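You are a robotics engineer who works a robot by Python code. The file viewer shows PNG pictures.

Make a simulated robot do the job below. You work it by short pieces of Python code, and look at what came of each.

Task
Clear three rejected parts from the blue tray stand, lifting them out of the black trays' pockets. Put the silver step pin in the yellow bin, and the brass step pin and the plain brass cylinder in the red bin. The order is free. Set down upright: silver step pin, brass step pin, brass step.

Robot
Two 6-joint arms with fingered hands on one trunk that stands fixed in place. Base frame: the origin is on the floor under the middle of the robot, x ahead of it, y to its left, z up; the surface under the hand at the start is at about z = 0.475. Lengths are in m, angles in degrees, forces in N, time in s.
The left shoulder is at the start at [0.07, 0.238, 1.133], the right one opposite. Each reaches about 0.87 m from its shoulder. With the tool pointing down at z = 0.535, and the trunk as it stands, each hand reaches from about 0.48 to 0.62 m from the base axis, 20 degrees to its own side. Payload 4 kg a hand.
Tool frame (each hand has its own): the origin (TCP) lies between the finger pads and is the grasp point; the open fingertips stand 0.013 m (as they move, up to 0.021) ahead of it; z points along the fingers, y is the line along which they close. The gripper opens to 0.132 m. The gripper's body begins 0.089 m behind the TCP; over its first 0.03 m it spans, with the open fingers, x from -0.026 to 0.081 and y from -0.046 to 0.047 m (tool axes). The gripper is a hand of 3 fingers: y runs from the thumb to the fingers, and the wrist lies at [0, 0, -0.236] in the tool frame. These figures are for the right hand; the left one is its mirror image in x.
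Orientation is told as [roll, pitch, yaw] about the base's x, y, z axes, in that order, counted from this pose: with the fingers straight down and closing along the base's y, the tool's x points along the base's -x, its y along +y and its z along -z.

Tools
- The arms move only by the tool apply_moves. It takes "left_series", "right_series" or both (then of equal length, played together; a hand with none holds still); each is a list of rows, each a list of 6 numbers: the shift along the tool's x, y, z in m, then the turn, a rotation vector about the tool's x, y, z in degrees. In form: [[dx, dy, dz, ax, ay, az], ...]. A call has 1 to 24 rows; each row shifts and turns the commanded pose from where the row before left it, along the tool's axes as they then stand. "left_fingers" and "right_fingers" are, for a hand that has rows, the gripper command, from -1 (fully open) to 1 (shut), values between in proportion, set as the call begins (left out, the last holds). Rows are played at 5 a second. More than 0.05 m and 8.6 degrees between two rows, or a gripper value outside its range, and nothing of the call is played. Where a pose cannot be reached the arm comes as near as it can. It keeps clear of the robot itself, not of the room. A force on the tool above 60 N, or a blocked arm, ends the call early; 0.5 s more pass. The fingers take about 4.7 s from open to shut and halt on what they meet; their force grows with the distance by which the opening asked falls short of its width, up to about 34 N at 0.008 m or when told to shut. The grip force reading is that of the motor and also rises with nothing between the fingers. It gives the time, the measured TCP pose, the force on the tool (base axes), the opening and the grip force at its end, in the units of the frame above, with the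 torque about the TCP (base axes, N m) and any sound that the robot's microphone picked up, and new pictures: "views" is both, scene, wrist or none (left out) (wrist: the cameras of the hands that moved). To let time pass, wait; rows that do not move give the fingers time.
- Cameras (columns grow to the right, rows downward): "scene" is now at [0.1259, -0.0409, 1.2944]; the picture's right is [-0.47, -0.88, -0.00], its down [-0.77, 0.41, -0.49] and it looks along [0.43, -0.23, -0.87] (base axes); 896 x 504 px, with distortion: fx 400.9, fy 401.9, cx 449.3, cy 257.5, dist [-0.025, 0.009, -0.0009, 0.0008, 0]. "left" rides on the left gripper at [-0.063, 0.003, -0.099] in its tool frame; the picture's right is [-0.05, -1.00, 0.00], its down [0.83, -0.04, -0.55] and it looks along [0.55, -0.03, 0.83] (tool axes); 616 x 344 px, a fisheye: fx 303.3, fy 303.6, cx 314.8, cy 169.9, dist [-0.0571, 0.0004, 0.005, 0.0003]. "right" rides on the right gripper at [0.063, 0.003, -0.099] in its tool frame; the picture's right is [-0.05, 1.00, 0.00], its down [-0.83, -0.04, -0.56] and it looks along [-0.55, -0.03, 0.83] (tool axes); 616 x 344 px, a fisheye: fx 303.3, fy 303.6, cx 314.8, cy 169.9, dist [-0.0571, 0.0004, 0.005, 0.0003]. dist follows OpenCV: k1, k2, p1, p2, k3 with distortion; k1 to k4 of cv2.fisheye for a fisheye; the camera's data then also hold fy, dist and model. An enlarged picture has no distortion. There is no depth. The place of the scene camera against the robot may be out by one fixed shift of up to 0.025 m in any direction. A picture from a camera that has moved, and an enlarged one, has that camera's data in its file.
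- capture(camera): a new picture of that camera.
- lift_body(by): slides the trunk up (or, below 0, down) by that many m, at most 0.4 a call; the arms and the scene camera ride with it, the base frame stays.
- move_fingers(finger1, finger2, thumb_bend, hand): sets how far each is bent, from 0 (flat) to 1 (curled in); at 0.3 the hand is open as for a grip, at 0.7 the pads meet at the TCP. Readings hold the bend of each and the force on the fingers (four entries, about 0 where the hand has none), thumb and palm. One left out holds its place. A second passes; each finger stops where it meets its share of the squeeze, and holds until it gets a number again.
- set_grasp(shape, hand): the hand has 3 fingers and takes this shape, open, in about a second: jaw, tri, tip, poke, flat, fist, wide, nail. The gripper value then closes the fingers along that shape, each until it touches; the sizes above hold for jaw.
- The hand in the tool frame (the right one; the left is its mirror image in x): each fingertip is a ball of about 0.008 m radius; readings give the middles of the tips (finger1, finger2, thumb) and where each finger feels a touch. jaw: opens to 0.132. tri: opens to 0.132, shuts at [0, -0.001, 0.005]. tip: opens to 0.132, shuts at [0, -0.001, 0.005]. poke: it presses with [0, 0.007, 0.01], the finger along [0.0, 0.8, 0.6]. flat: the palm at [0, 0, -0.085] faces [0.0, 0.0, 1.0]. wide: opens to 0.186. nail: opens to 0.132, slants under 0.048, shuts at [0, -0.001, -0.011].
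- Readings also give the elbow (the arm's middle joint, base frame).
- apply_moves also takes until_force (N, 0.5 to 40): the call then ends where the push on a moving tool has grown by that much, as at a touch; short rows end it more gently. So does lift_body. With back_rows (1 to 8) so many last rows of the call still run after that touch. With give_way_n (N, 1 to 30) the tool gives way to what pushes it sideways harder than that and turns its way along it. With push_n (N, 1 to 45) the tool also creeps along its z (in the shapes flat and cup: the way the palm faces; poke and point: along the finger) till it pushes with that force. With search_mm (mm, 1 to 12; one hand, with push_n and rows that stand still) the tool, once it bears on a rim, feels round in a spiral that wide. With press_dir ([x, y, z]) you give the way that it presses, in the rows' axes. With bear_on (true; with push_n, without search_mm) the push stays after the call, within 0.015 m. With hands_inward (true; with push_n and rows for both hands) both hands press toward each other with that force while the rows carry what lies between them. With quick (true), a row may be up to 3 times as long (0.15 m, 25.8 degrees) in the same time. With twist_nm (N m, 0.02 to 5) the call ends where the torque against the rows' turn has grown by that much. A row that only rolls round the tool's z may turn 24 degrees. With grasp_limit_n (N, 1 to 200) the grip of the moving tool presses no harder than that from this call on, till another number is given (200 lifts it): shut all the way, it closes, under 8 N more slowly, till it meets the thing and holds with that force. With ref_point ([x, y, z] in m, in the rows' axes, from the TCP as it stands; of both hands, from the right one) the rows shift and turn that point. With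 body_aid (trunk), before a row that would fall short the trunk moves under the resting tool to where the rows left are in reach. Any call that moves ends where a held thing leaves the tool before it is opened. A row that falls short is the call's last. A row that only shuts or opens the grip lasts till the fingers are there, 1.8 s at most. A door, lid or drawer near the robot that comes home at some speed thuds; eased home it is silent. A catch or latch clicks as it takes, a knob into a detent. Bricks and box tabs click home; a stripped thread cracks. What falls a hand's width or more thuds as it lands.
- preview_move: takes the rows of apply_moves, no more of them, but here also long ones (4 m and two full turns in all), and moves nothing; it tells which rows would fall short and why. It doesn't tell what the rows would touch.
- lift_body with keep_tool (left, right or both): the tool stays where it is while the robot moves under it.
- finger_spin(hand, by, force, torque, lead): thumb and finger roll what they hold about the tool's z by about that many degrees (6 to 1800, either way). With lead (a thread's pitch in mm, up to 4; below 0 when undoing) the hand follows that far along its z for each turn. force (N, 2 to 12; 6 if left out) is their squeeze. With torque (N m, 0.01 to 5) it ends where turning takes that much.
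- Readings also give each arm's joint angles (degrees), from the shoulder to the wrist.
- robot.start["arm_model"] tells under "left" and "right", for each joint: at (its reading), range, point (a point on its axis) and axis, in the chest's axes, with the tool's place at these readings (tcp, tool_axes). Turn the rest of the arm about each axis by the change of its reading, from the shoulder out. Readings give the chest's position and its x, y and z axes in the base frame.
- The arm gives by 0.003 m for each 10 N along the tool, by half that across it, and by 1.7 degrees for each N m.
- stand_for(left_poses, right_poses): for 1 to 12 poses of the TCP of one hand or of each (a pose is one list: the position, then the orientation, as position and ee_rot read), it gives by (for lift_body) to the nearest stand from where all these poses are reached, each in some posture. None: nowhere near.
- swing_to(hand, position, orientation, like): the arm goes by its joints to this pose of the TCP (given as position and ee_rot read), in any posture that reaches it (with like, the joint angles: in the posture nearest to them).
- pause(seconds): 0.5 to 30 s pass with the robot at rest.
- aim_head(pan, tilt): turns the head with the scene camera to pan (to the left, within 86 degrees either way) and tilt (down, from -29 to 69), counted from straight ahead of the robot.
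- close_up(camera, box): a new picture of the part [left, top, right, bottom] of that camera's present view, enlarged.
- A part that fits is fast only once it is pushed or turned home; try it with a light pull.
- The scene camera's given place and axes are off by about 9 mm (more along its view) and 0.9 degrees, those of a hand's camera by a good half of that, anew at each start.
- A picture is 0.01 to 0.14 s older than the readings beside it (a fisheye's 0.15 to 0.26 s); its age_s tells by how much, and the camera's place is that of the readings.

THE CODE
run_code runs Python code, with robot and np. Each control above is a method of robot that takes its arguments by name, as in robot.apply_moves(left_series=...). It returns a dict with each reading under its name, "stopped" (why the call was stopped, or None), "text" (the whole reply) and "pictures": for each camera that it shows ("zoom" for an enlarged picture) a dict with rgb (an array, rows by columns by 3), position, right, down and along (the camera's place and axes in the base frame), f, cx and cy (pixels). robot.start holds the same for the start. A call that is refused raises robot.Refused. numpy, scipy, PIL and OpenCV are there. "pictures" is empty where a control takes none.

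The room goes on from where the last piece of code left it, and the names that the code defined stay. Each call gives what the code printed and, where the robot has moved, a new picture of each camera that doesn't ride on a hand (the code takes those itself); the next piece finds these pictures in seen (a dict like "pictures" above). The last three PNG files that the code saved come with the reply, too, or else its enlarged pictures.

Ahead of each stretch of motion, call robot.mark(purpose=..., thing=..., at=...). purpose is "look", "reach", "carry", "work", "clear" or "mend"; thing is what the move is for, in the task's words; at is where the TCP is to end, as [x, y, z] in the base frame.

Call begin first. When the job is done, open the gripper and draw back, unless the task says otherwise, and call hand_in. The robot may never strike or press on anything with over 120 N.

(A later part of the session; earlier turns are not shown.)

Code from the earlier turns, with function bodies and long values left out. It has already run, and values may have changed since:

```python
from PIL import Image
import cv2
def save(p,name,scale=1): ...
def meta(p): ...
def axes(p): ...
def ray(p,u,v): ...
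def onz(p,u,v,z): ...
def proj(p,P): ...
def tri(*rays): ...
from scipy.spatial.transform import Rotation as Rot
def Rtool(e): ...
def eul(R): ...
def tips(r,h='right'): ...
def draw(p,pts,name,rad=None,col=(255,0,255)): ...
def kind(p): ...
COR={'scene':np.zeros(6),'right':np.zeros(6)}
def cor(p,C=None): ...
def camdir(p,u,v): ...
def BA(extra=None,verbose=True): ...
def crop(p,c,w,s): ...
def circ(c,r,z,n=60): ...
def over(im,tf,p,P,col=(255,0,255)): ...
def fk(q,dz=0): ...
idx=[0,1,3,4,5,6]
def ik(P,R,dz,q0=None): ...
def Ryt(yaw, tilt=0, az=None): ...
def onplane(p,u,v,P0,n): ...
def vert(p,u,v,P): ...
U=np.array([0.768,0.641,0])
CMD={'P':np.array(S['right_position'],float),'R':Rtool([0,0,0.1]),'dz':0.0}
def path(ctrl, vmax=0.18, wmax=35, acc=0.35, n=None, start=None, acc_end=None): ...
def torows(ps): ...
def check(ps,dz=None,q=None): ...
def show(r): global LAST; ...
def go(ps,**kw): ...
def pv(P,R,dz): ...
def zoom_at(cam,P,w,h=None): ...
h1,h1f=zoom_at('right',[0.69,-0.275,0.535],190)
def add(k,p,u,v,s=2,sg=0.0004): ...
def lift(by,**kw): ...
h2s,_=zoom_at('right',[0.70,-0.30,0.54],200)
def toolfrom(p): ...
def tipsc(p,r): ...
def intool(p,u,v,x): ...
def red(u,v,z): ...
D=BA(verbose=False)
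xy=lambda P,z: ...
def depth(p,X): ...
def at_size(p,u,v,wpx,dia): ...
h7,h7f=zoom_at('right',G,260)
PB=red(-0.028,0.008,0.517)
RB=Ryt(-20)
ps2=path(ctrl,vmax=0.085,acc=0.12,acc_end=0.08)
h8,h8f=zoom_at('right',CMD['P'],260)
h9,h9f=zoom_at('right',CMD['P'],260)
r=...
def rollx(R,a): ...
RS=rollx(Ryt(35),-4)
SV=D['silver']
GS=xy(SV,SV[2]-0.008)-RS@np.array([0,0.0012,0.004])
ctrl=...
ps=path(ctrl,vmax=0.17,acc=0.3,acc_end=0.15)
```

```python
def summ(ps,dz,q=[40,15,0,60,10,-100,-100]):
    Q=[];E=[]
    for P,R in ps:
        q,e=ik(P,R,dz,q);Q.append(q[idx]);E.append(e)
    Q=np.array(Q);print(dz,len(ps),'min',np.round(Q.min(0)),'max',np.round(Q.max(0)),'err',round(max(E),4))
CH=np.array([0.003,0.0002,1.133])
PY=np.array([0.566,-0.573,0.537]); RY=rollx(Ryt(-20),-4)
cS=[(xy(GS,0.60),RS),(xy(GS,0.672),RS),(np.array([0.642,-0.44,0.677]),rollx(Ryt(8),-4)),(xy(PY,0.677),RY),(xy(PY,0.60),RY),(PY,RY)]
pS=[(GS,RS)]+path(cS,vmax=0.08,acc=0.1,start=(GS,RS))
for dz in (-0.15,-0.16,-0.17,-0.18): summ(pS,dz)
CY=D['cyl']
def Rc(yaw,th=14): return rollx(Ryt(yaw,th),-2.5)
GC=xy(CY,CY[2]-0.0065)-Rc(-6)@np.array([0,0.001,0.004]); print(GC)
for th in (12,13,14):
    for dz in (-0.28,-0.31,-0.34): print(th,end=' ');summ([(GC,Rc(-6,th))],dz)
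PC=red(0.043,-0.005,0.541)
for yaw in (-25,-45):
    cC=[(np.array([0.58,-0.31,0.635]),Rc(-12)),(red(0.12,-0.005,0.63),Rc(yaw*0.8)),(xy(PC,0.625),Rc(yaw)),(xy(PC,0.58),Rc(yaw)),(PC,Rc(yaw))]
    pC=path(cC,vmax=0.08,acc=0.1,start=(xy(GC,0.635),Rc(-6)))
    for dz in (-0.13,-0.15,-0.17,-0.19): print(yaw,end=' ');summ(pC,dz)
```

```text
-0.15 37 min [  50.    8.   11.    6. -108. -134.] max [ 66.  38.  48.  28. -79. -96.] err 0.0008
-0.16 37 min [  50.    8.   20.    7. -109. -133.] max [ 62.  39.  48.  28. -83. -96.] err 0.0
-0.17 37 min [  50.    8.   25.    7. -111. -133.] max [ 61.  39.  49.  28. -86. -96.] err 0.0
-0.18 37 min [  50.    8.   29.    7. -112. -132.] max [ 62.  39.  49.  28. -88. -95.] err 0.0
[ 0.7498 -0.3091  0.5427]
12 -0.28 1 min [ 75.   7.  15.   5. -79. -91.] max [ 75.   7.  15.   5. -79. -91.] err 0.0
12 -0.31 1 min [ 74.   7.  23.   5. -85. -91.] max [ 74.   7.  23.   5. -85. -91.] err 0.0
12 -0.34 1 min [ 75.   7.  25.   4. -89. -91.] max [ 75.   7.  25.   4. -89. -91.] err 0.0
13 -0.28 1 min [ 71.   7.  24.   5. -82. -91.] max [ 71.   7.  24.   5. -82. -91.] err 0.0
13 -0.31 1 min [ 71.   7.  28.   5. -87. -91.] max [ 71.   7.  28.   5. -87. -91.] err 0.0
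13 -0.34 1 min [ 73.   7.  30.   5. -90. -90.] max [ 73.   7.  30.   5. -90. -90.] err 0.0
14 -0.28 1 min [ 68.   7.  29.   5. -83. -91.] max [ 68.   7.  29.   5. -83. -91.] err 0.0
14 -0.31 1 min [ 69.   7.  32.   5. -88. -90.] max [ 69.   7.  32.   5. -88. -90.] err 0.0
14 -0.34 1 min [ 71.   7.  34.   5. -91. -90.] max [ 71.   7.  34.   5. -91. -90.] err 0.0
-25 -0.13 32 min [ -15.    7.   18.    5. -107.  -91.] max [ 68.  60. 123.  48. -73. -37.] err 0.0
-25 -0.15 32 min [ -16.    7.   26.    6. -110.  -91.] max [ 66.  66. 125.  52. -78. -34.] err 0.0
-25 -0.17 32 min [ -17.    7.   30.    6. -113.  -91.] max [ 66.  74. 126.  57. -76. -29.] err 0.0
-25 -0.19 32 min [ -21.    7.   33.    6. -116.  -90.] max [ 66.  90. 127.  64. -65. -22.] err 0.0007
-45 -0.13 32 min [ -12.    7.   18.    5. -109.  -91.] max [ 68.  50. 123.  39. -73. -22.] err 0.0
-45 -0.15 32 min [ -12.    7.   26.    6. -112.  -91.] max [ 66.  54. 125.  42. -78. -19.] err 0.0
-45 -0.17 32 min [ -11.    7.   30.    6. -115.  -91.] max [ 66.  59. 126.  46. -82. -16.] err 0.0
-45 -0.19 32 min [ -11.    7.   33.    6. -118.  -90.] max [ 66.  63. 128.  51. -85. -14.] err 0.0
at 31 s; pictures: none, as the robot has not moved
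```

```python
zg=D['gridA'][2]
gF=onz(cor(h1),397/2,980/2,zg); gG=onz(cor(h2s),908/2,972/2,zg)
print(D['gridA'],D['gridE'],gG,gF,CY,CY[2]-zg)
cs=[D['gridA'],D['gridE'],gG,gF]
W=[]
for i in range(4):
    a,b=cs[i],cs[(i+1)%4];d=(b-a)/np.linalg.norm(b-a);n=np.array([-d[1],d[0],0])
    for s in np.arange(-0.03,0.093,0.001):
        for o in (-0.0013,0,0.0013): W.append(xy(a+d*s+n*o,zg))
W=np.array(W)
def caps(gap):
    yf=gap/2+0.008; yt=-(gap/2+0.009)
    return [(np.array([x,yf,0.005]),np.array([x,0.022+0.6*yf,-0.019])) for x in (0.012,-0.012)]+[(np.array([0,yt,0.0036]),np.array([0,-0.0147+0.74*yt,-0.018]))]
def clear(P,R,gap,W):
    out=[]
    for a,b in caps(gap):
        a=P+R@a;b=P+R@b;d=b-a;t=np.clip((W-a)@d/(d@d),0,1)
        out.append(np.linalg.norm(W-a-t[:,None]*d,axis=1).min()-0.008)
    return np.array(out)
TC=np.array([[0.012,0.0245,0.0052],[-0.012,0.0245,0.0052],[0,-0.024,0.003]])
def design(yaw,roll,gap=0.043,rad=0.631):
    for th in np.arange(8,25,0.1):
        R=rollx(Ryt(yaw,th),roll);P=xy(CY,CY[2])-R@np.array([0,0.001,0.004])
        w=P-0.2364*R[:,2]
        if np.hypot(w[0]-0.0713,w[1]+0.2365)<=rad: break
    while clear(P,R,gap,W).min()>0.0003: P=P-[0,0,0.0001]
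    dep=CY[2]-(P+TC@R.T)[:,2]
    return th,P,R,dep,clear(P,R,gap,W)
for yaw in (-6,-15,-20,-25,-30,-40):
    for roll in (-2.5,-1,0,1):
        th,P,R,dep,cl=design(yaw,roll);print(yaw,roll,round(th,1),P,np.round(dep*1000,1),np.round(cl*1000,1),'off',round(1000*(dep[:2].mean()-dep[2]),1))
```

```text
[ 0.706  -0.3069  0.5305] [ 0.7504 -0.2623  0.5305] [ 0.7941 -0.3052  0.5305] [ 0.7492 -0.35    0.5305] [ 0.7509 -0.3081  0.5454] 0.014874168154217049
-6 -2.5 12.7 [ 0.7499 -0.3091  0.5438] [8.2 2.9 5.5] [0.3 4.4 2. ] off 0.1
-6 -1 12.6 [ 0.7499 -0.309   0.5444] [8.2 3.  4.3] [0.3 4.3 3.2] off 1.3
-6 0 12.6 [ 0.7499 -0.309   0.5449] [8.2 3.  3.4] [0.2 4.2 4. ] off 2.1
-6 1 12.6 [ 0.7499 -0.3089  0.5453] [8.2 3.  2.6] [0.2 4.1 4.8] off 3.0
-15 -2.5 12.4 [ 0.7498 -0.309   0.5432] [8.7 3.6 6.1] [1.5 3.7 0.3] off 0.1
-15 -1 12.6 [ 0.7498 -0.3089  0.5424] [10.2  5.   6.3] [0.7 2.2 0.3] off 1.3
-15 0 12.8 [ 0.7498 -0.3088  0.5421] [11.   5.7  6.2] [0.3 1.4 0.4] off 2.1
-15 1 12.9 [ 0.7498 -0.3087  0.5424] [11.1  5.8  5.5] [0.3 1.2 1.2] off 3.0
-20 -2.5 12.3 [ 0.7497 -0.3089  0.5435] [8.4 3.3 5.8] [3.1 4.  0.3] off 0.1
-20 -1 12.7 [ 0.7497 -0.3088  0.5427] [9.9 4.6 6. ] [2.3 2.5 0.3] off 1.3
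-20 0 13.0 [ 0.7497 -0.3087  0.5422] [11.   5.6  6.1] [1.9 1.5 0.2] off 2.1
-20 1 13.3 [ 0.7497 -0.3086  0.5417] [11.9  6.4  6.2] [1.6 0.6 0.3] off 3.0
-25 -2.5 12.4 [ 0.7496 -0.3088  0.5435] [8.4 3.3 5.8] [2.6 4.  0.2] off 0.1
-25 -1 13.0 [ 0.7496 -0.3087  0.5427] [10.   4.6  6. ] [1.5 2.6 0.2] off 1.3
-25 0 13.3 [ 0.7497 -0.3086  0.5423] [10.9  5.4  6. ] [1.  1.7 0.3] off 2.1
-25 1 13.7 [ 0.7497 -0.3085  0.5418] [11.9  6.2  6.1] [0.5 0.8 0.3] off 3.0
-30 -2.5 12.6 [ 0.7496 -0.3087  0.5435] [8.5 3.3 5.8] [1.3 4.  0.2] off 0.1
-30 -1 13.3 [ 0.7496 -0.3085  0.5429] [9.8 4.3 5.8] [0.2 2.9 0.4] off 1.3
-30 0 13.8 [ 0.7496 -0.3085  0.5436] [9.6 3.9 4.6] [0.3 3.2 1.7] off 2.1
-30 1 14.4 [ 0.7496 -0.3084  0.5443] [9.5 3.6 3.6] [0.3 3.4 2.8] off 3.0
-40 -2.5 13.5 [ 0.7495 -0.3084  0.5444] [7.8 2.2 4.9] [0.3 5.2 1.2] off 0.1
-40 -1 14.6 [ 0.7495 -0.3082  0.5453] [7.7 1.6 3.4] [0.2 5.6 2.8] off 1.3
-40 0 15.4 [ 0.7495 -0.3082  0.546 ] [7.5 1.2 2.2] [0.3 6.  4.1] off 2.1
-40 1 16.2 [ 0.7495 -0.3081  0.5466] [7.5 0.8 1.2] [0.3 6.3 5.2] off 2.9
at 31 s; pictures: none, as the robot has not moved
```

```python
th,GC,RCY,dep,cl=design(-18,-0.3);print(th,GC,dep,cl,eul(RCY))
ctrl=[(red(0.06,0.0,0.622),Ryt(-20,11)),(np.array([0.58,-0.335,0.635]),Ryt(-18,17)),(xy(GC,0.725),RCY)]
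ps=path(ctrl,vmax=0.18,acc=0.3,acc_end=0.15)
print(len(ps));check(ps)
t=robot.preview_move(right_series=torows(ps))['text'];print(t)
if t.startswith('every'):
    robot.mark(purpose='reach',thing='plain brass cylinder',at=[float(a) for a in GC])
    r=go(ps,right_fingers=1-0.043/0.066)
    if not r['stopped']:
        print();r=lift(-0.15);R11=r
        h11,h11f=zoom_at('right',CY+[0,0,0.012],230); save(h11,'a.png',2)
        print(toolfrom(h11)[0],eul(toolfrom(h11)[1]))
        for k,X in {'cyl':CY,'A':D['gridA'],'E':D['gridE'],'G':gG,'F':gF}.items(): print(k,proj(cor(h11),X)*2+.5)
```

```text
12.799999999999983 [ 0.7498 -0.3088  0.5423] [0.0107 0.0054 0.0062] [0.0013 0.0017 0.0002] [  0.3 -12.8 -18. ]
17
[ 0.3706 -0.4514  0.5878] [  0.   -0.8 -20. ] [-18.  75. 114.  68. -79. -47.] 0.0
[ 0.3827 -0.44    0.595 ] [  0.  -3. -20.] [-14.  70. 115.  64. -83. -46.] 0.0
[ 0.4038 -0.4223  0.6054] [  0.   -6.2 -19.9] [ -8.  60. 117.  56. -92. -47.] 0.0
[ 0.4313 -0.4029  0.6155] [  0.   -9.4 -19.7] [  -0.   49.  117.   46. -100.  -51.] 0.0
[ 0.4609 -0.3856  0.623 ] [  0.  -11.9 -19.5] [   6.   39.  115.   36. -106.  -56.] 0.0
[ 0.4923 -0.3706  0.6277] [  0.  -13.6 -19.1] [  12.   30.  112.   27. -109.  -61.] 0.0
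[ 0.5248 -0.3581  0.632 ] [  0.  -14.7 -18.7] [  18.   23.  107.   20. -109.  -66.] 0.0
[ 0.5574 -0.3481  0.6402] [  0.  -15.2 -18.5] [  24.   18.  101.   14. -110.  -70.] 0.0
[ 0.5897 -0.3395  0.651 ] [  0.1 -15.2 -18.3] [  30.   15.   94.   10. -109.  -73.] 0.0
[ 0.6217 -0.3321  0.6635] [  0.1 -15.1 -18.2] [  36.   12.   86.    7. -108.  -75.] 0.0
[ 0.6533 -0.3256  0.6773] [  0.1 -14.7 -18.1] [  43.   10.   77.    4. -106.  -76.] 0.0
[ 0.6823 -0.3201  0.6908] [  0.2 -14.2 -18. ] [  50.    8.   67.    2. -103.  -77.] 0.0
[ 0.706  -0.3159  0.7024] [  0.2 -13.8 -18. ] [  56.    7.   58.    1. -100.  -77.] 0.0
[ 0.7245 -0.3128  0.7118] [  0.3 -13.4 -18. ] [ 62.   6.  48.   0. -97. -77.] 0.0
[ 0.7379 -0.3106  0.7188] [  0.3 -13.1 -18. ] [ 67.   6.  39.  -0. -94. -77.] 0.0
[ 0.7463 -0.3093  0.7232] [  0.3 -12.9 -18. ] [ 71.   6.  32.  -1. -91. -77.] 0.0
[ 0.7498 -0.3088  0.725 ] [  0.3 -12.8 -18. ] [ 73.   5.  28.  -1. -89. -77.] 0.0
every row is in reach
right fingertips at the last pose, as now bent (base frame): [[0.75, -0.275, 0.719], [0.772, -0.283, 0.724], [0.741, -0.341, 0.722]]
stopped None
t 34.6
right_position [0.7493, -0.3086, 0.7263]
right_ee_rot [0.1, -12.9, -18.3]
right_wrist_force [0.6, -0.3, -0.7]
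right_moment [-0.05, 0.0, 0.01]
right_finger_gap 0.0414
right_gripper_force 0.2
right_bend [0.57, 0.57, 0.58]
right_finger forces [0.1, 0.1, 0.0, 0.0, 0.0, 0.1]
right_fingertips [[0.0122, 0.0287, 0.0045], [-0.0122, 0.0294, 0.0047], [-0.0002, -0.0301, 0.004]]
right_joint angles [72.7, 5.2, 0.0, 30.4, -1.3, -90.3, -76.7]
chest position [0.0033, -0.0004, 0.9836]
* right joints allow a turn about the tool's z of [250.0, -90.0]
cmd [ 0.7498 -0.3088  0.725 ] [  0.3 -12.8 -18. ]

stopped None
t 37.0
right_position [0.7496, -0.3095, 0.5774]
right_ee_rot [0.1, -13.0, -18.3]
right_wrist_force [0.2, 0.1, -0.6]
right_moment [-0.04, 0.0, -0.01]
right_finger_gap 0.0414
right_gripper_force 0.0
right_bend [0.57, 0.57, 0.58]
right_finger forces [0.0, 0.1, 0.0, 0.0, 0.0, 0.0]
right_fingertips [[0.0122, 0.0287, 0.0045], [-0.0122, 0.0294, 0.0047], [-0.0002, -0.0301, 0.004]]
right_joint angles [72.6, 5.2, 0.0, 30.5, -1.3, -90.3, -76.7]
chest position [0.003, -0.0011, 0.8344]
cmd [ 0.7498 -0.3088  0.575 ] [-0.279, 0.661]
[ 0.7493 -0.3085  0.5779] [  0.0484 -12.9438 -18.2528]
cyl [[626.6685 588.8594]]
A [[460.3667 128.5537]]
E [[1019.7465  372.5664]]
G [[761.0732 750.9868]]
F [[301.4923 606.314 ]]
at 37 s; pictures: scene, a.png
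```

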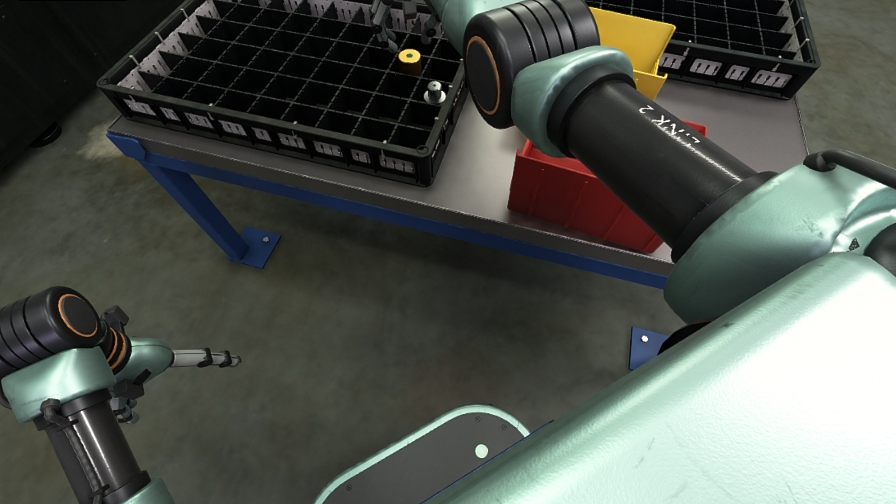

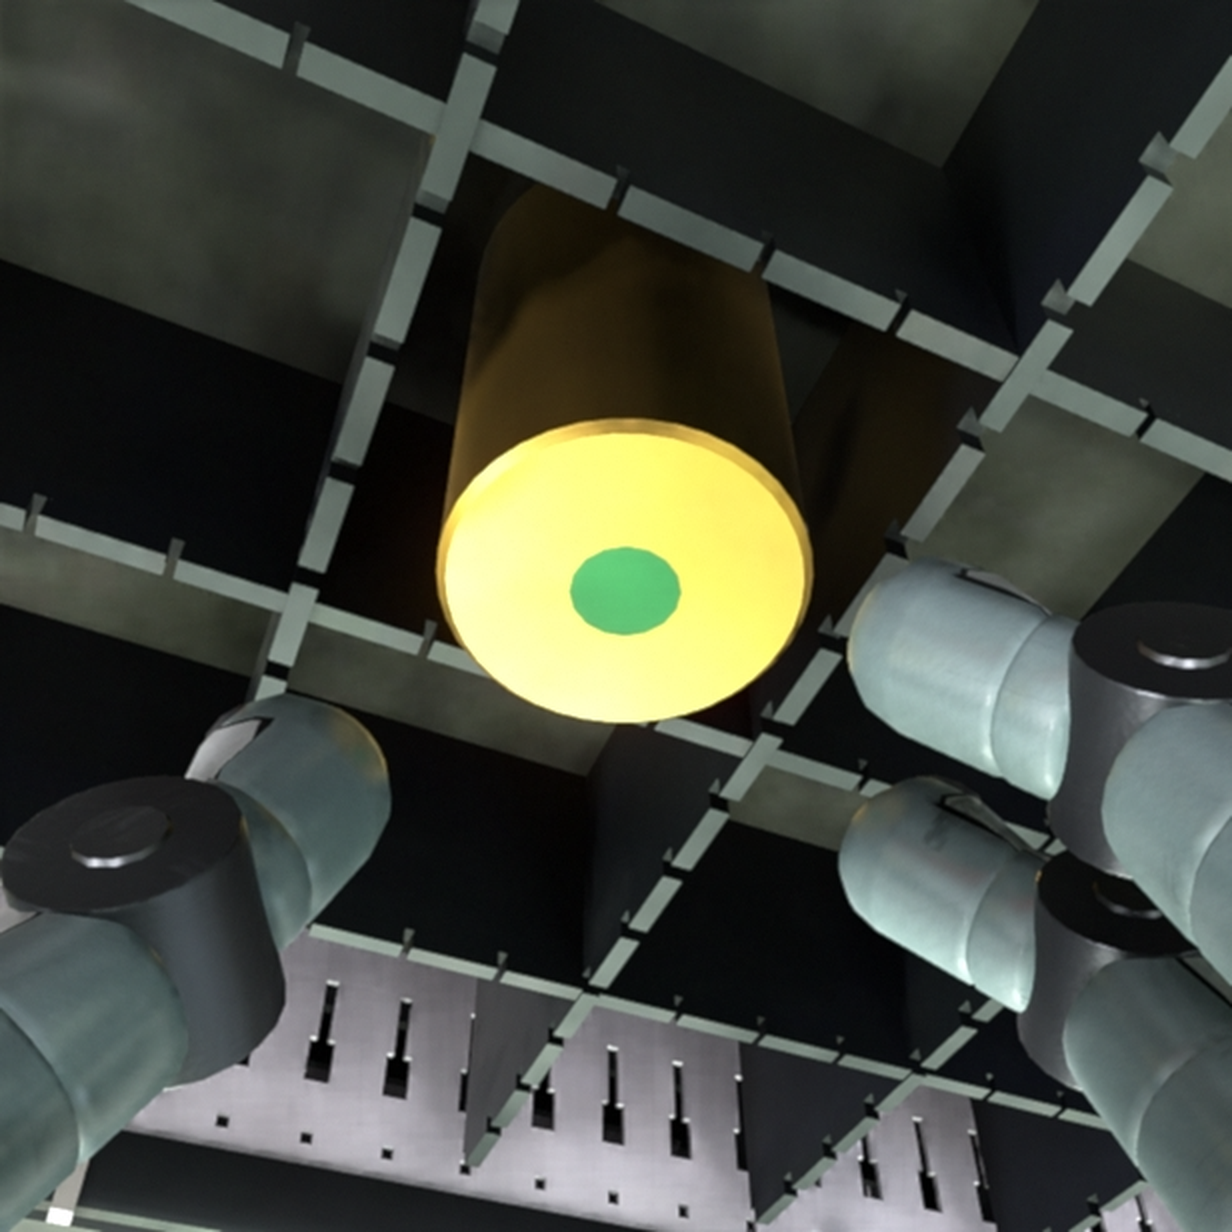

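```python
for k,uv in {'cyl':(625.5,590.5),'gridA':(458,128),'gridE':(1025,375)}.items(): add(k,h11,*uv)
D=BA(verbose=False);CY=D['cyl'];print(CY,D['gridA'],D['silver'],COR['right'])
dc=(814-436)/2/h11['f']*depth(h11,CY-[0,0,0.001]);print('dia',dc)
P_,R_=toolfrom(h11)
X=onz(cor(h11),312.5,295,CY[2]);print(X)
Pg=xy(X,CY[2]-0.0071)-R_@np.array([0,0.0007,0.004]);dP=Pg-P_;print(Pg,dP)
P=CMD['P']+dP
ps=path([(P+[0,0,0.024],RCY),(P,RCY)],vmax=0.02,acc=0.1,acc_end=0.015)
r=go(ps,until_force=2.5);R12=r
h12,h12f=zoom_at('right',CY,230); save(h12,'a.png',2)
s12,_=zoom_at('scene',CY,100,60); save(s12,'b.png',1.5)
P_,R_=toolfrom(h12);print(P_,eul(R_),proj(cor(h12),CY)*2+.5,'depths',CY[2]-tipsc(h12,r)[:,2])
```

```text
[ 0.7509 -0.3081  0.5455] [ 0.7058 -0.3069  0.5307] [ 0.6596 -0.3109  0.5433] [ 0.0015 -0.0016 -0.0084  0.0091  0.0091  0.0015]
dia 0.04111619874296051
[ 0.7509 -0.3082  0.5455]
[ 0.7499 -0.3086  0.5423] [ 0.0006 -0.0001 -0.0356]
stopped stopped in row 13 (right hand): the force on the tool changed by as much as was asked; the commanded pose now lies on the row's line, as far along as the tool got
t 40.0
right_position [0.7489, -0.3069, 0.544]
right_ee_rot [0.0, -13.0, -18.3]
right_wrist_force [-0.7, -0.4, 1.1]
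right_moment [-0.04, 0.02, 0.03]
right_finger_gap 0.0422
right_gripper_force 0.0
right_bend [0.57, 0.57, 0.57]
right_finger forces [0.0, 0.1, 0.0, 0.0, 1.4, 0.1]
right_fingertips [[0.0122, 0.0287, 0.0045], [-0.0122, 0.0294, 0.0047], [0.0007, -0.0313, 0.004]]
right_joint angles [71.1, 5.0, 0.0, 27.6, -1.4, -86.0, -76.4]
chest position [0.003, -0.001, 0.8343]
* right_touch [None, None, [0.0047, -0.0344, 0.0136]]
* right joints allow a turn about the tool's z of [240.0, -90.0]
* stopped in row 13 (right hand) the force on the tool changed by as much as was asked; the commanded pose now lies on the row's line, as far along as the tool got
cmd [ 0.7489 -0.3069  0.544 ] [  0.3 -12.8 -18. ]
[ 0.7504 -0.3069  0.5439] [ -0.0685 -12.9155 -18.1184] [[632.292  616.4302]] depths [0.0088 0.0035 0.0057]
at 40 s; pictures: scene, a.png, b.png
```

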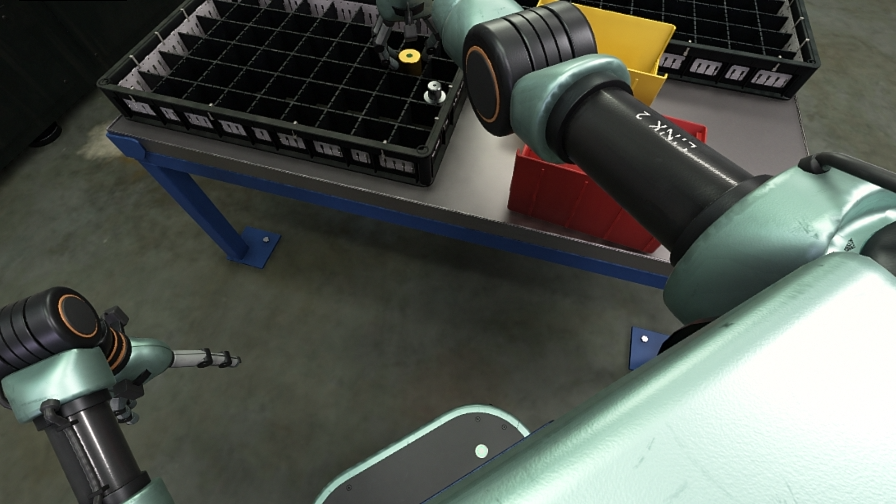

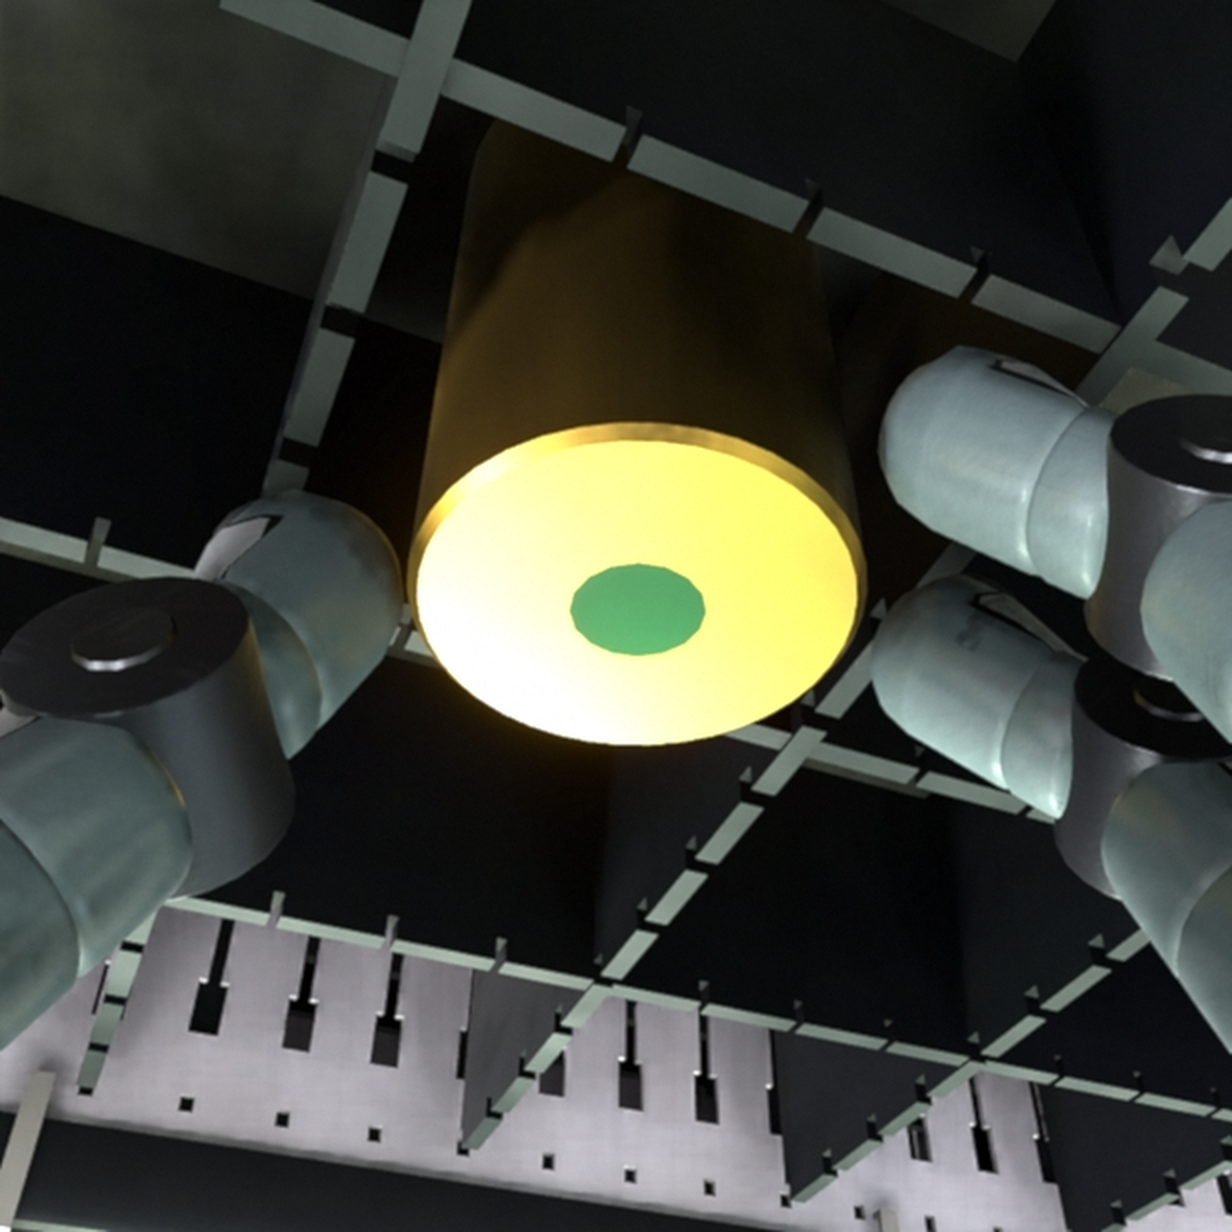

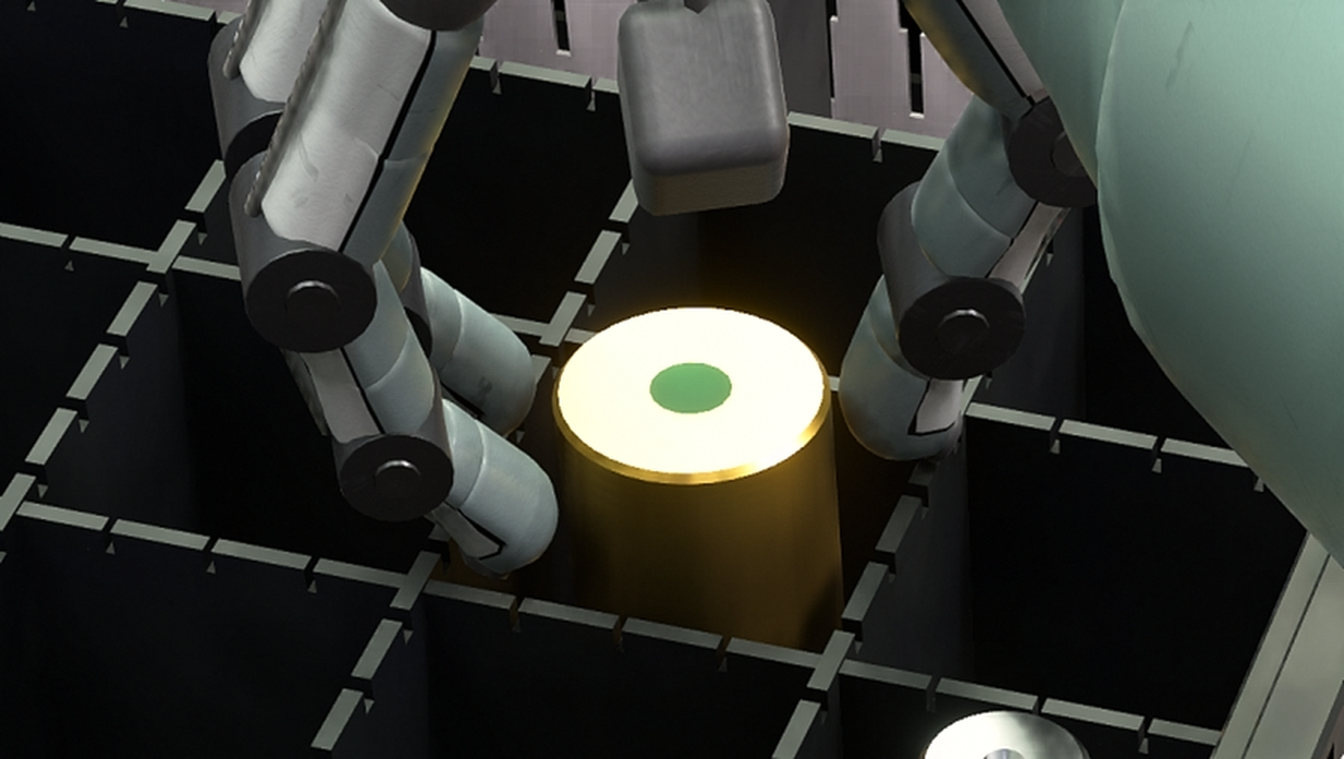

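```python
CMD['P']=np.array([0.7497,-0.3072,0.544]);CMD['R']=Rtool([0.0,-12.95,-18.2])
RCY=Rot.from_euler('z',5,degrees=True).as_matrix()@CMD['R']
Rh=Rot.from_euler('z',2.5,degrees=True).as_matrix()@CMD['R']
P=CMD['P']+[0,-0.0004,0]
ps=[(CMD['P']+[0,-0.0002,0],Rh),(P,RCY)]+[(P-[0,0,0.0007*i],RCY) for i in range(1,5)]
r=go(ps,right_fingers=1-0.039/0.066,until_force=3.0);R13=r
h13,h13f=zoom_at('right',CY,230); save(h13,'a.png',2)
s13,_=zoom_at('scene',CY,100,60); save(s13,'b.png',1.5)
P_,R_=toolfrom(h13);print(P_,eul(R_),proj(cor(h13),CY)*2+.5,'depths',CY[2]-tipsc(h13,r)[:,2])
```

```text
stopped None
t 41.6
right_position [0.7501, -0.308, 0.5416]
right_ee_rot [0.2, -12.8, -13.1]
right_wrist_force [2.5, 0.7, 2.4]
right_moment [-0.06, -0.03, 0.04]
right_finger_gap 0.0383
right_gripper_force 0.1
right_bend [0.58, 0.58, 0.58]
right_finger forces [0.0, 0.1, 0.0, 0.1, 2.8, 0.0]
right_fingertips [[0.0122, 0.0273, 0.0055], [-0.0114, 0.0263, 0.0057], [-0.0006, -0.0274, 0.0045]]
right_joint angles [70.8, 5.6, 0.0, 27.9, 0.2, -85.7, -82.0]
chest position [0.003, -0.001, 0.8344]
* right_touch [None, None, [0.0045, -0.031, 0.0117]]
* right joints allow a turn about the tool's z of [250.0, -90.0]
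cmd [ 0.7497 -0.3076  0.5412] [ -0.  -12.9 -13.2]
[ 0.7503 -0.3073  0.5425] [  0.1344 -12.901  -12.8569] [[630.0977 608.504 ]] depths [0.0111 0.006  0.0074]
at 42 s; pictures: scene, a.png, b.png
```

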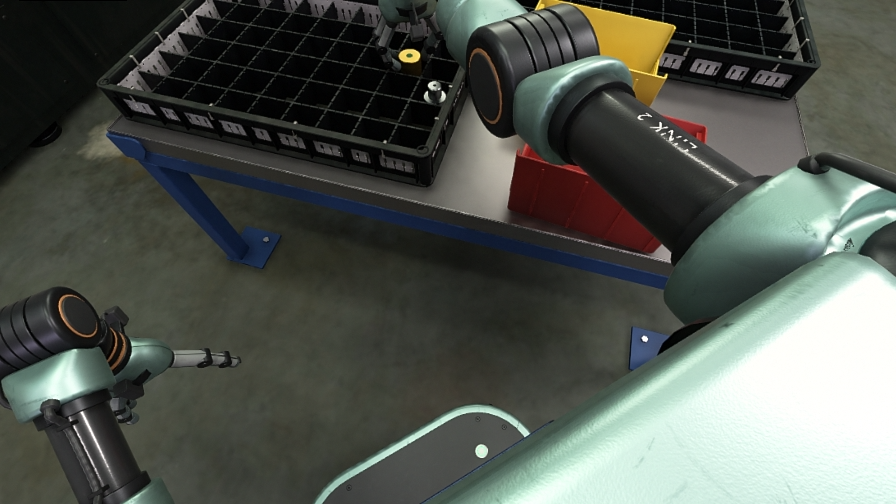

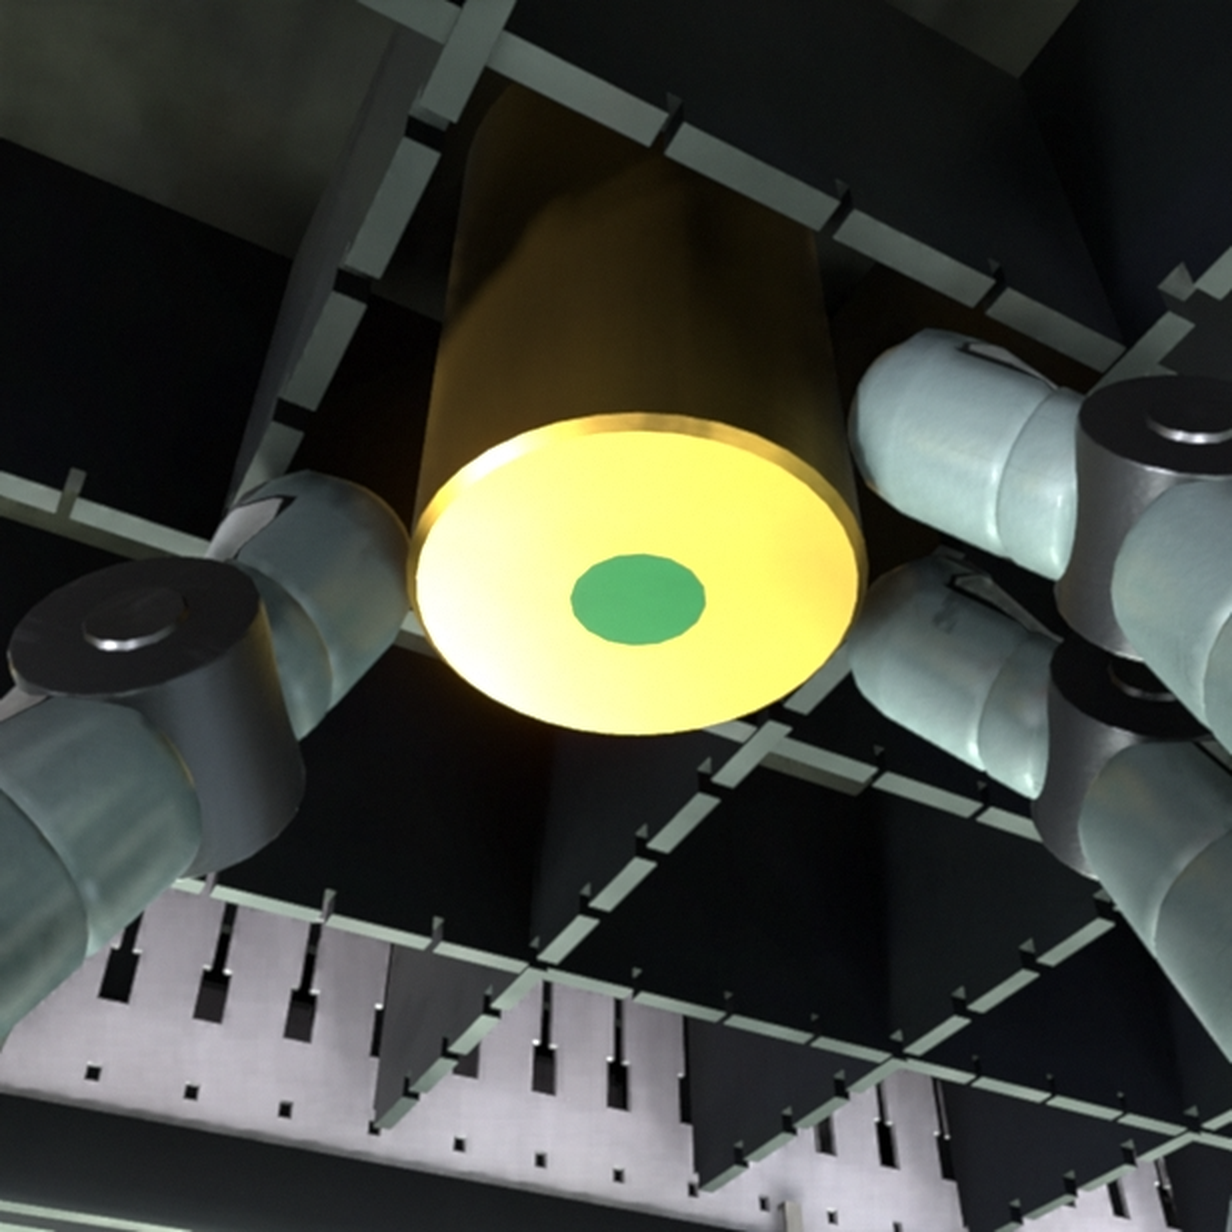

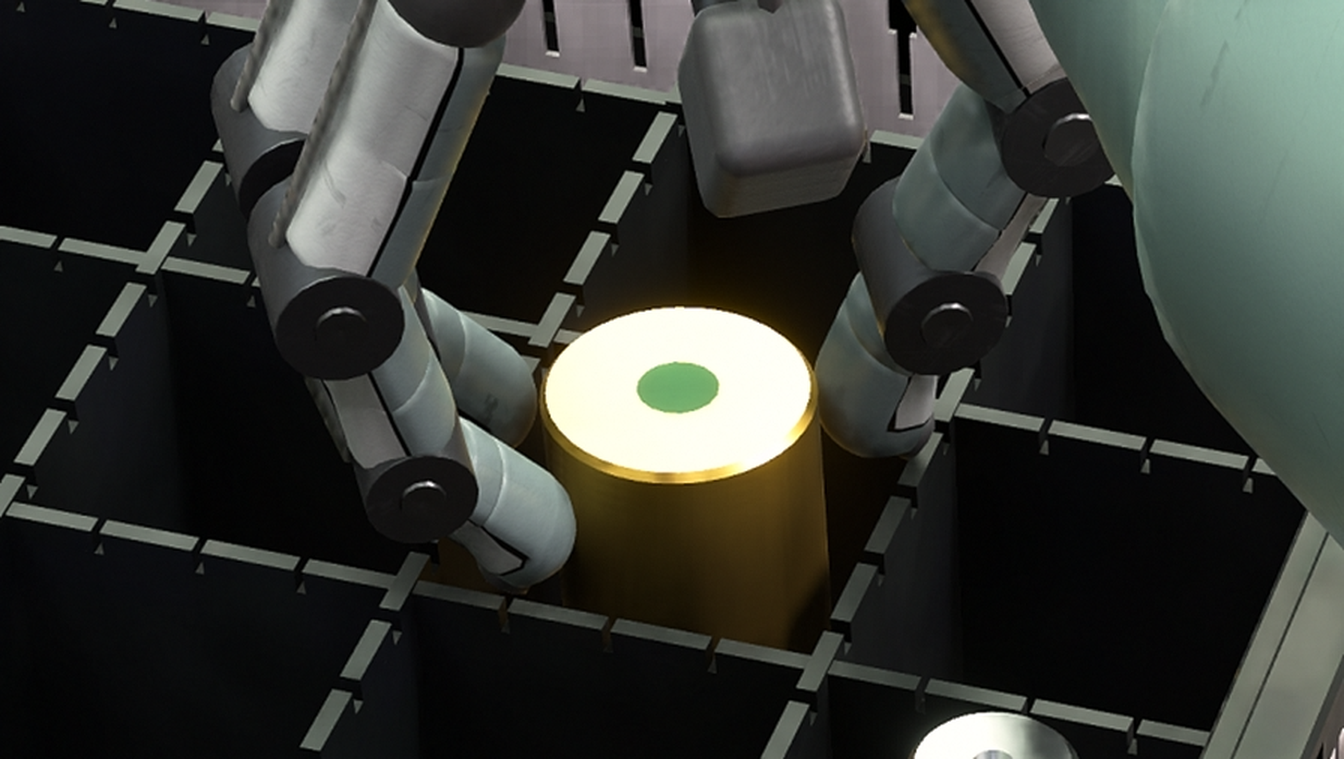

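```python
def tipzoom():
    q=robot.close_up(camera='right',box=[200,45,430,275])['pictures']['zoom'];q['cam']='right';return q
r=go([(CMD['P'],CMD['R'])]*2,right_fingers=1-0.024/0.066)
h14=tipzoom()
ff=r['right_finger forces']
if min(ff[0],ff[1])>8 and ff[4]>20:
    PC=red(0.043,-0.005,0.54)
    robot.mark(purpose='carry',thing='plain brass cylinder',at=[float(a) for a in PC])
    print();r=lift(0.025)
    h15=tipzoom()
    Image.fromarray(np.hstack([h14['rgb'],h15['rgb']]).astype(np.uint8)).save('a.png')
else: save(h14,'a.png',2)
```

```text
stopped None
t 42.6
right_position [0.7487, -0.3078, 0.5406]
right_ee_rot [0.3, -12.7, -13.2]
right_wrist_force [1.7, 0.2, 0.8]
right_moment [0.06, 0.04, 0.0]
right_finger_gap 0.033
right_gripper_force 24.0
right_bend [0.61, 0.61, 0.59]
right_finger forces [11.2, 12.0, 0.1, 0.0, 22.2, 0.1]
right_fingertips [[0.0127, 0.0228, 0.0049], [-0.0116, 0.0238, 0.0052], [0.0, -0.0253, 0.0029]]
right_joint angles [70.7, 5.6, 0.0, 27.8, 0.4, -85.7, -81.9]
chest position [0.0032, -0.0011, 0.8343]
* left_mean force [-0.16, 0.05, 0.08]
* right_mean force [1.12, 0.58, 1.3]
* right_touch [[0.0095, 0.018, 0.0052], [-0.0099, 0.0182, 0.0048], [0.0001, -0.0188, 0.0026]]
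* right joints allow a turn about the tool's z of [250.0, -90.0]
cmd [ 0.7497 -0.3076  0.5412] [ -0.  -12.9 -13.2]

stopped None
t 43.6
right_position [0.7492, -0.3098, 0.5634]
right_ee_rot [0.2, -12.5, -13.2]
right_wrist_force [0.2, -0.1, -6.3]
right_moment [0.0, 0.01, -0.01]
right_finger_gap 0.0322
right_gripper_force 33.9
right_bend [0.61, 0.61, 0.6]
right_finger forces [14.7, 16.3, 0.0, 0.0, 30.4, 0.0]
right_fingertips [[0.0127, 0.0228, 0.0049], [-0.0116, 0.0238, 0.0052], [-0.0004, -0.024, 0.0021]]
right_joint angles [70.2, 5.6, 0.0, 28.6, 0.3, -86.2, -81.9]
chest position [0.0042, 0.0, 0.8578]
* right_touch [[0.0098, 0.0192, 0.0051], [-0.0092, 0.0188, 0.0051], [0.0004, -0.0188, 0.0024]]
cmd [ 0.7497 -0.3076  0.5662] [-0.304, 0.636]
at 44 s; pictures: scene, a.png
```

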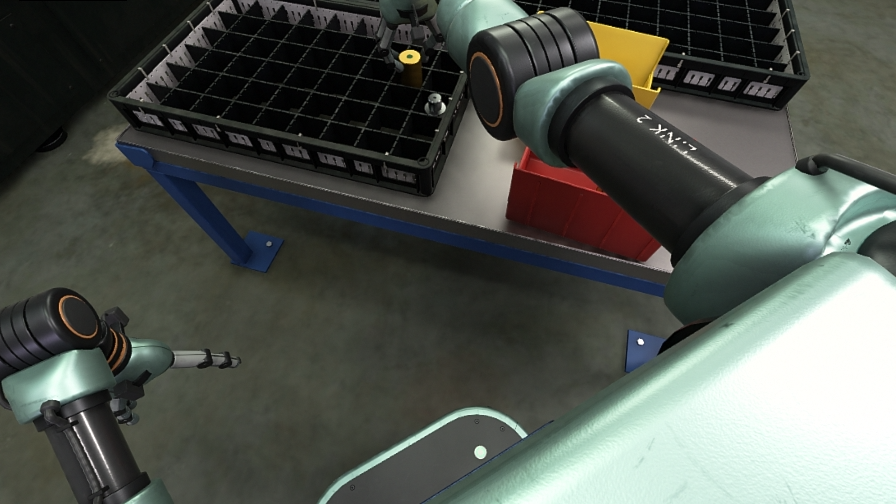

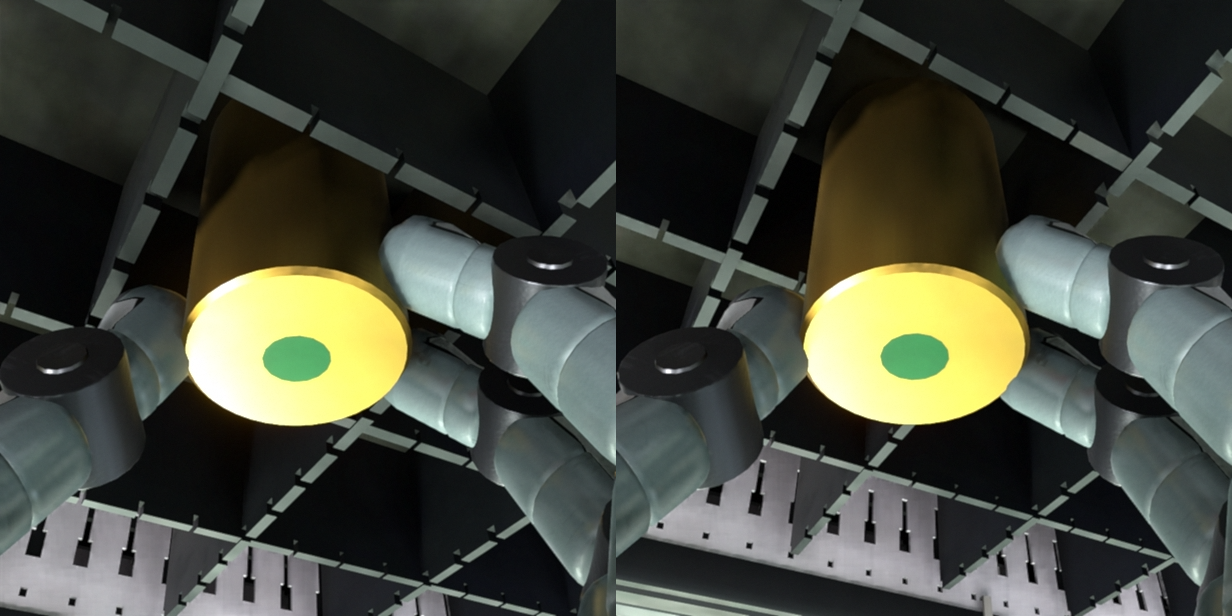

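```python
def dot(p):
    a=p['rgb'].astype(float);m=(a[...,1]>a[...,0]+45)&(a[...,1]>a[...,2]+35)&(a[...,1]>120)
    n,l,st,c=cv2.connectedComponentsWithStats(m.astype(np.uint8));i=1+np.argmax(st[1:,4]);return np.round(c[i],2),st[i,4]
r=robot.pause(seconds=1.5);show(r)
h16=tipzoom()
print(dot(h14),dot(h15),dot(h16))
Image.fromarray(np.hstack([h15['rgb'],h16['rgb']]).astype(np.uint8)).save('a.png')
```

```text
stopped None
t 45.1
right_position [0.7501, -0.3082, 0.5647]
right_ee_rot [0.2, -12.6, -13.1]
right_wrist_force [0.0, -1.0, -6.2]
right_moment [-0.02, 0.0, -0.02]
right_finger_gap 0.0322
right_gripper_force 33.4
right_bend [0.61, 0.61, 0.6]
right_finger forces [14.7, 16.3, 0.0, 0.0, 30.4, 0.0]
right_fingertips [[0.0127, 0.0228, 0.0049], [-0.0116, 0.0238, 0.0052], [-0.0004, -0.024, 0.0021]]
right_joint angles [70.3, 5.6, 0.0, 28.7, 0.3, -86.2, -81.9]
chest position [0.0041, 0.0, 0.8578]
* left_mean force [-0.38, 0.15, -0.07]
* right_mean force [0.19, 0.02, -6.73]
* right_touch [[0.0097, 0.0193, 0.0052], [-0.0104, 0.0189, 0.0049], [-0.0001, -0.0188, 0.0033]]
(array([296.24, 358.42]), np.int32(2342)) (array([298.26, 356.26]), np.int32(2354)) (array([298.25, 356.18]), np.int32(2365))
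at 45 s; pictures: scene, a.png
```

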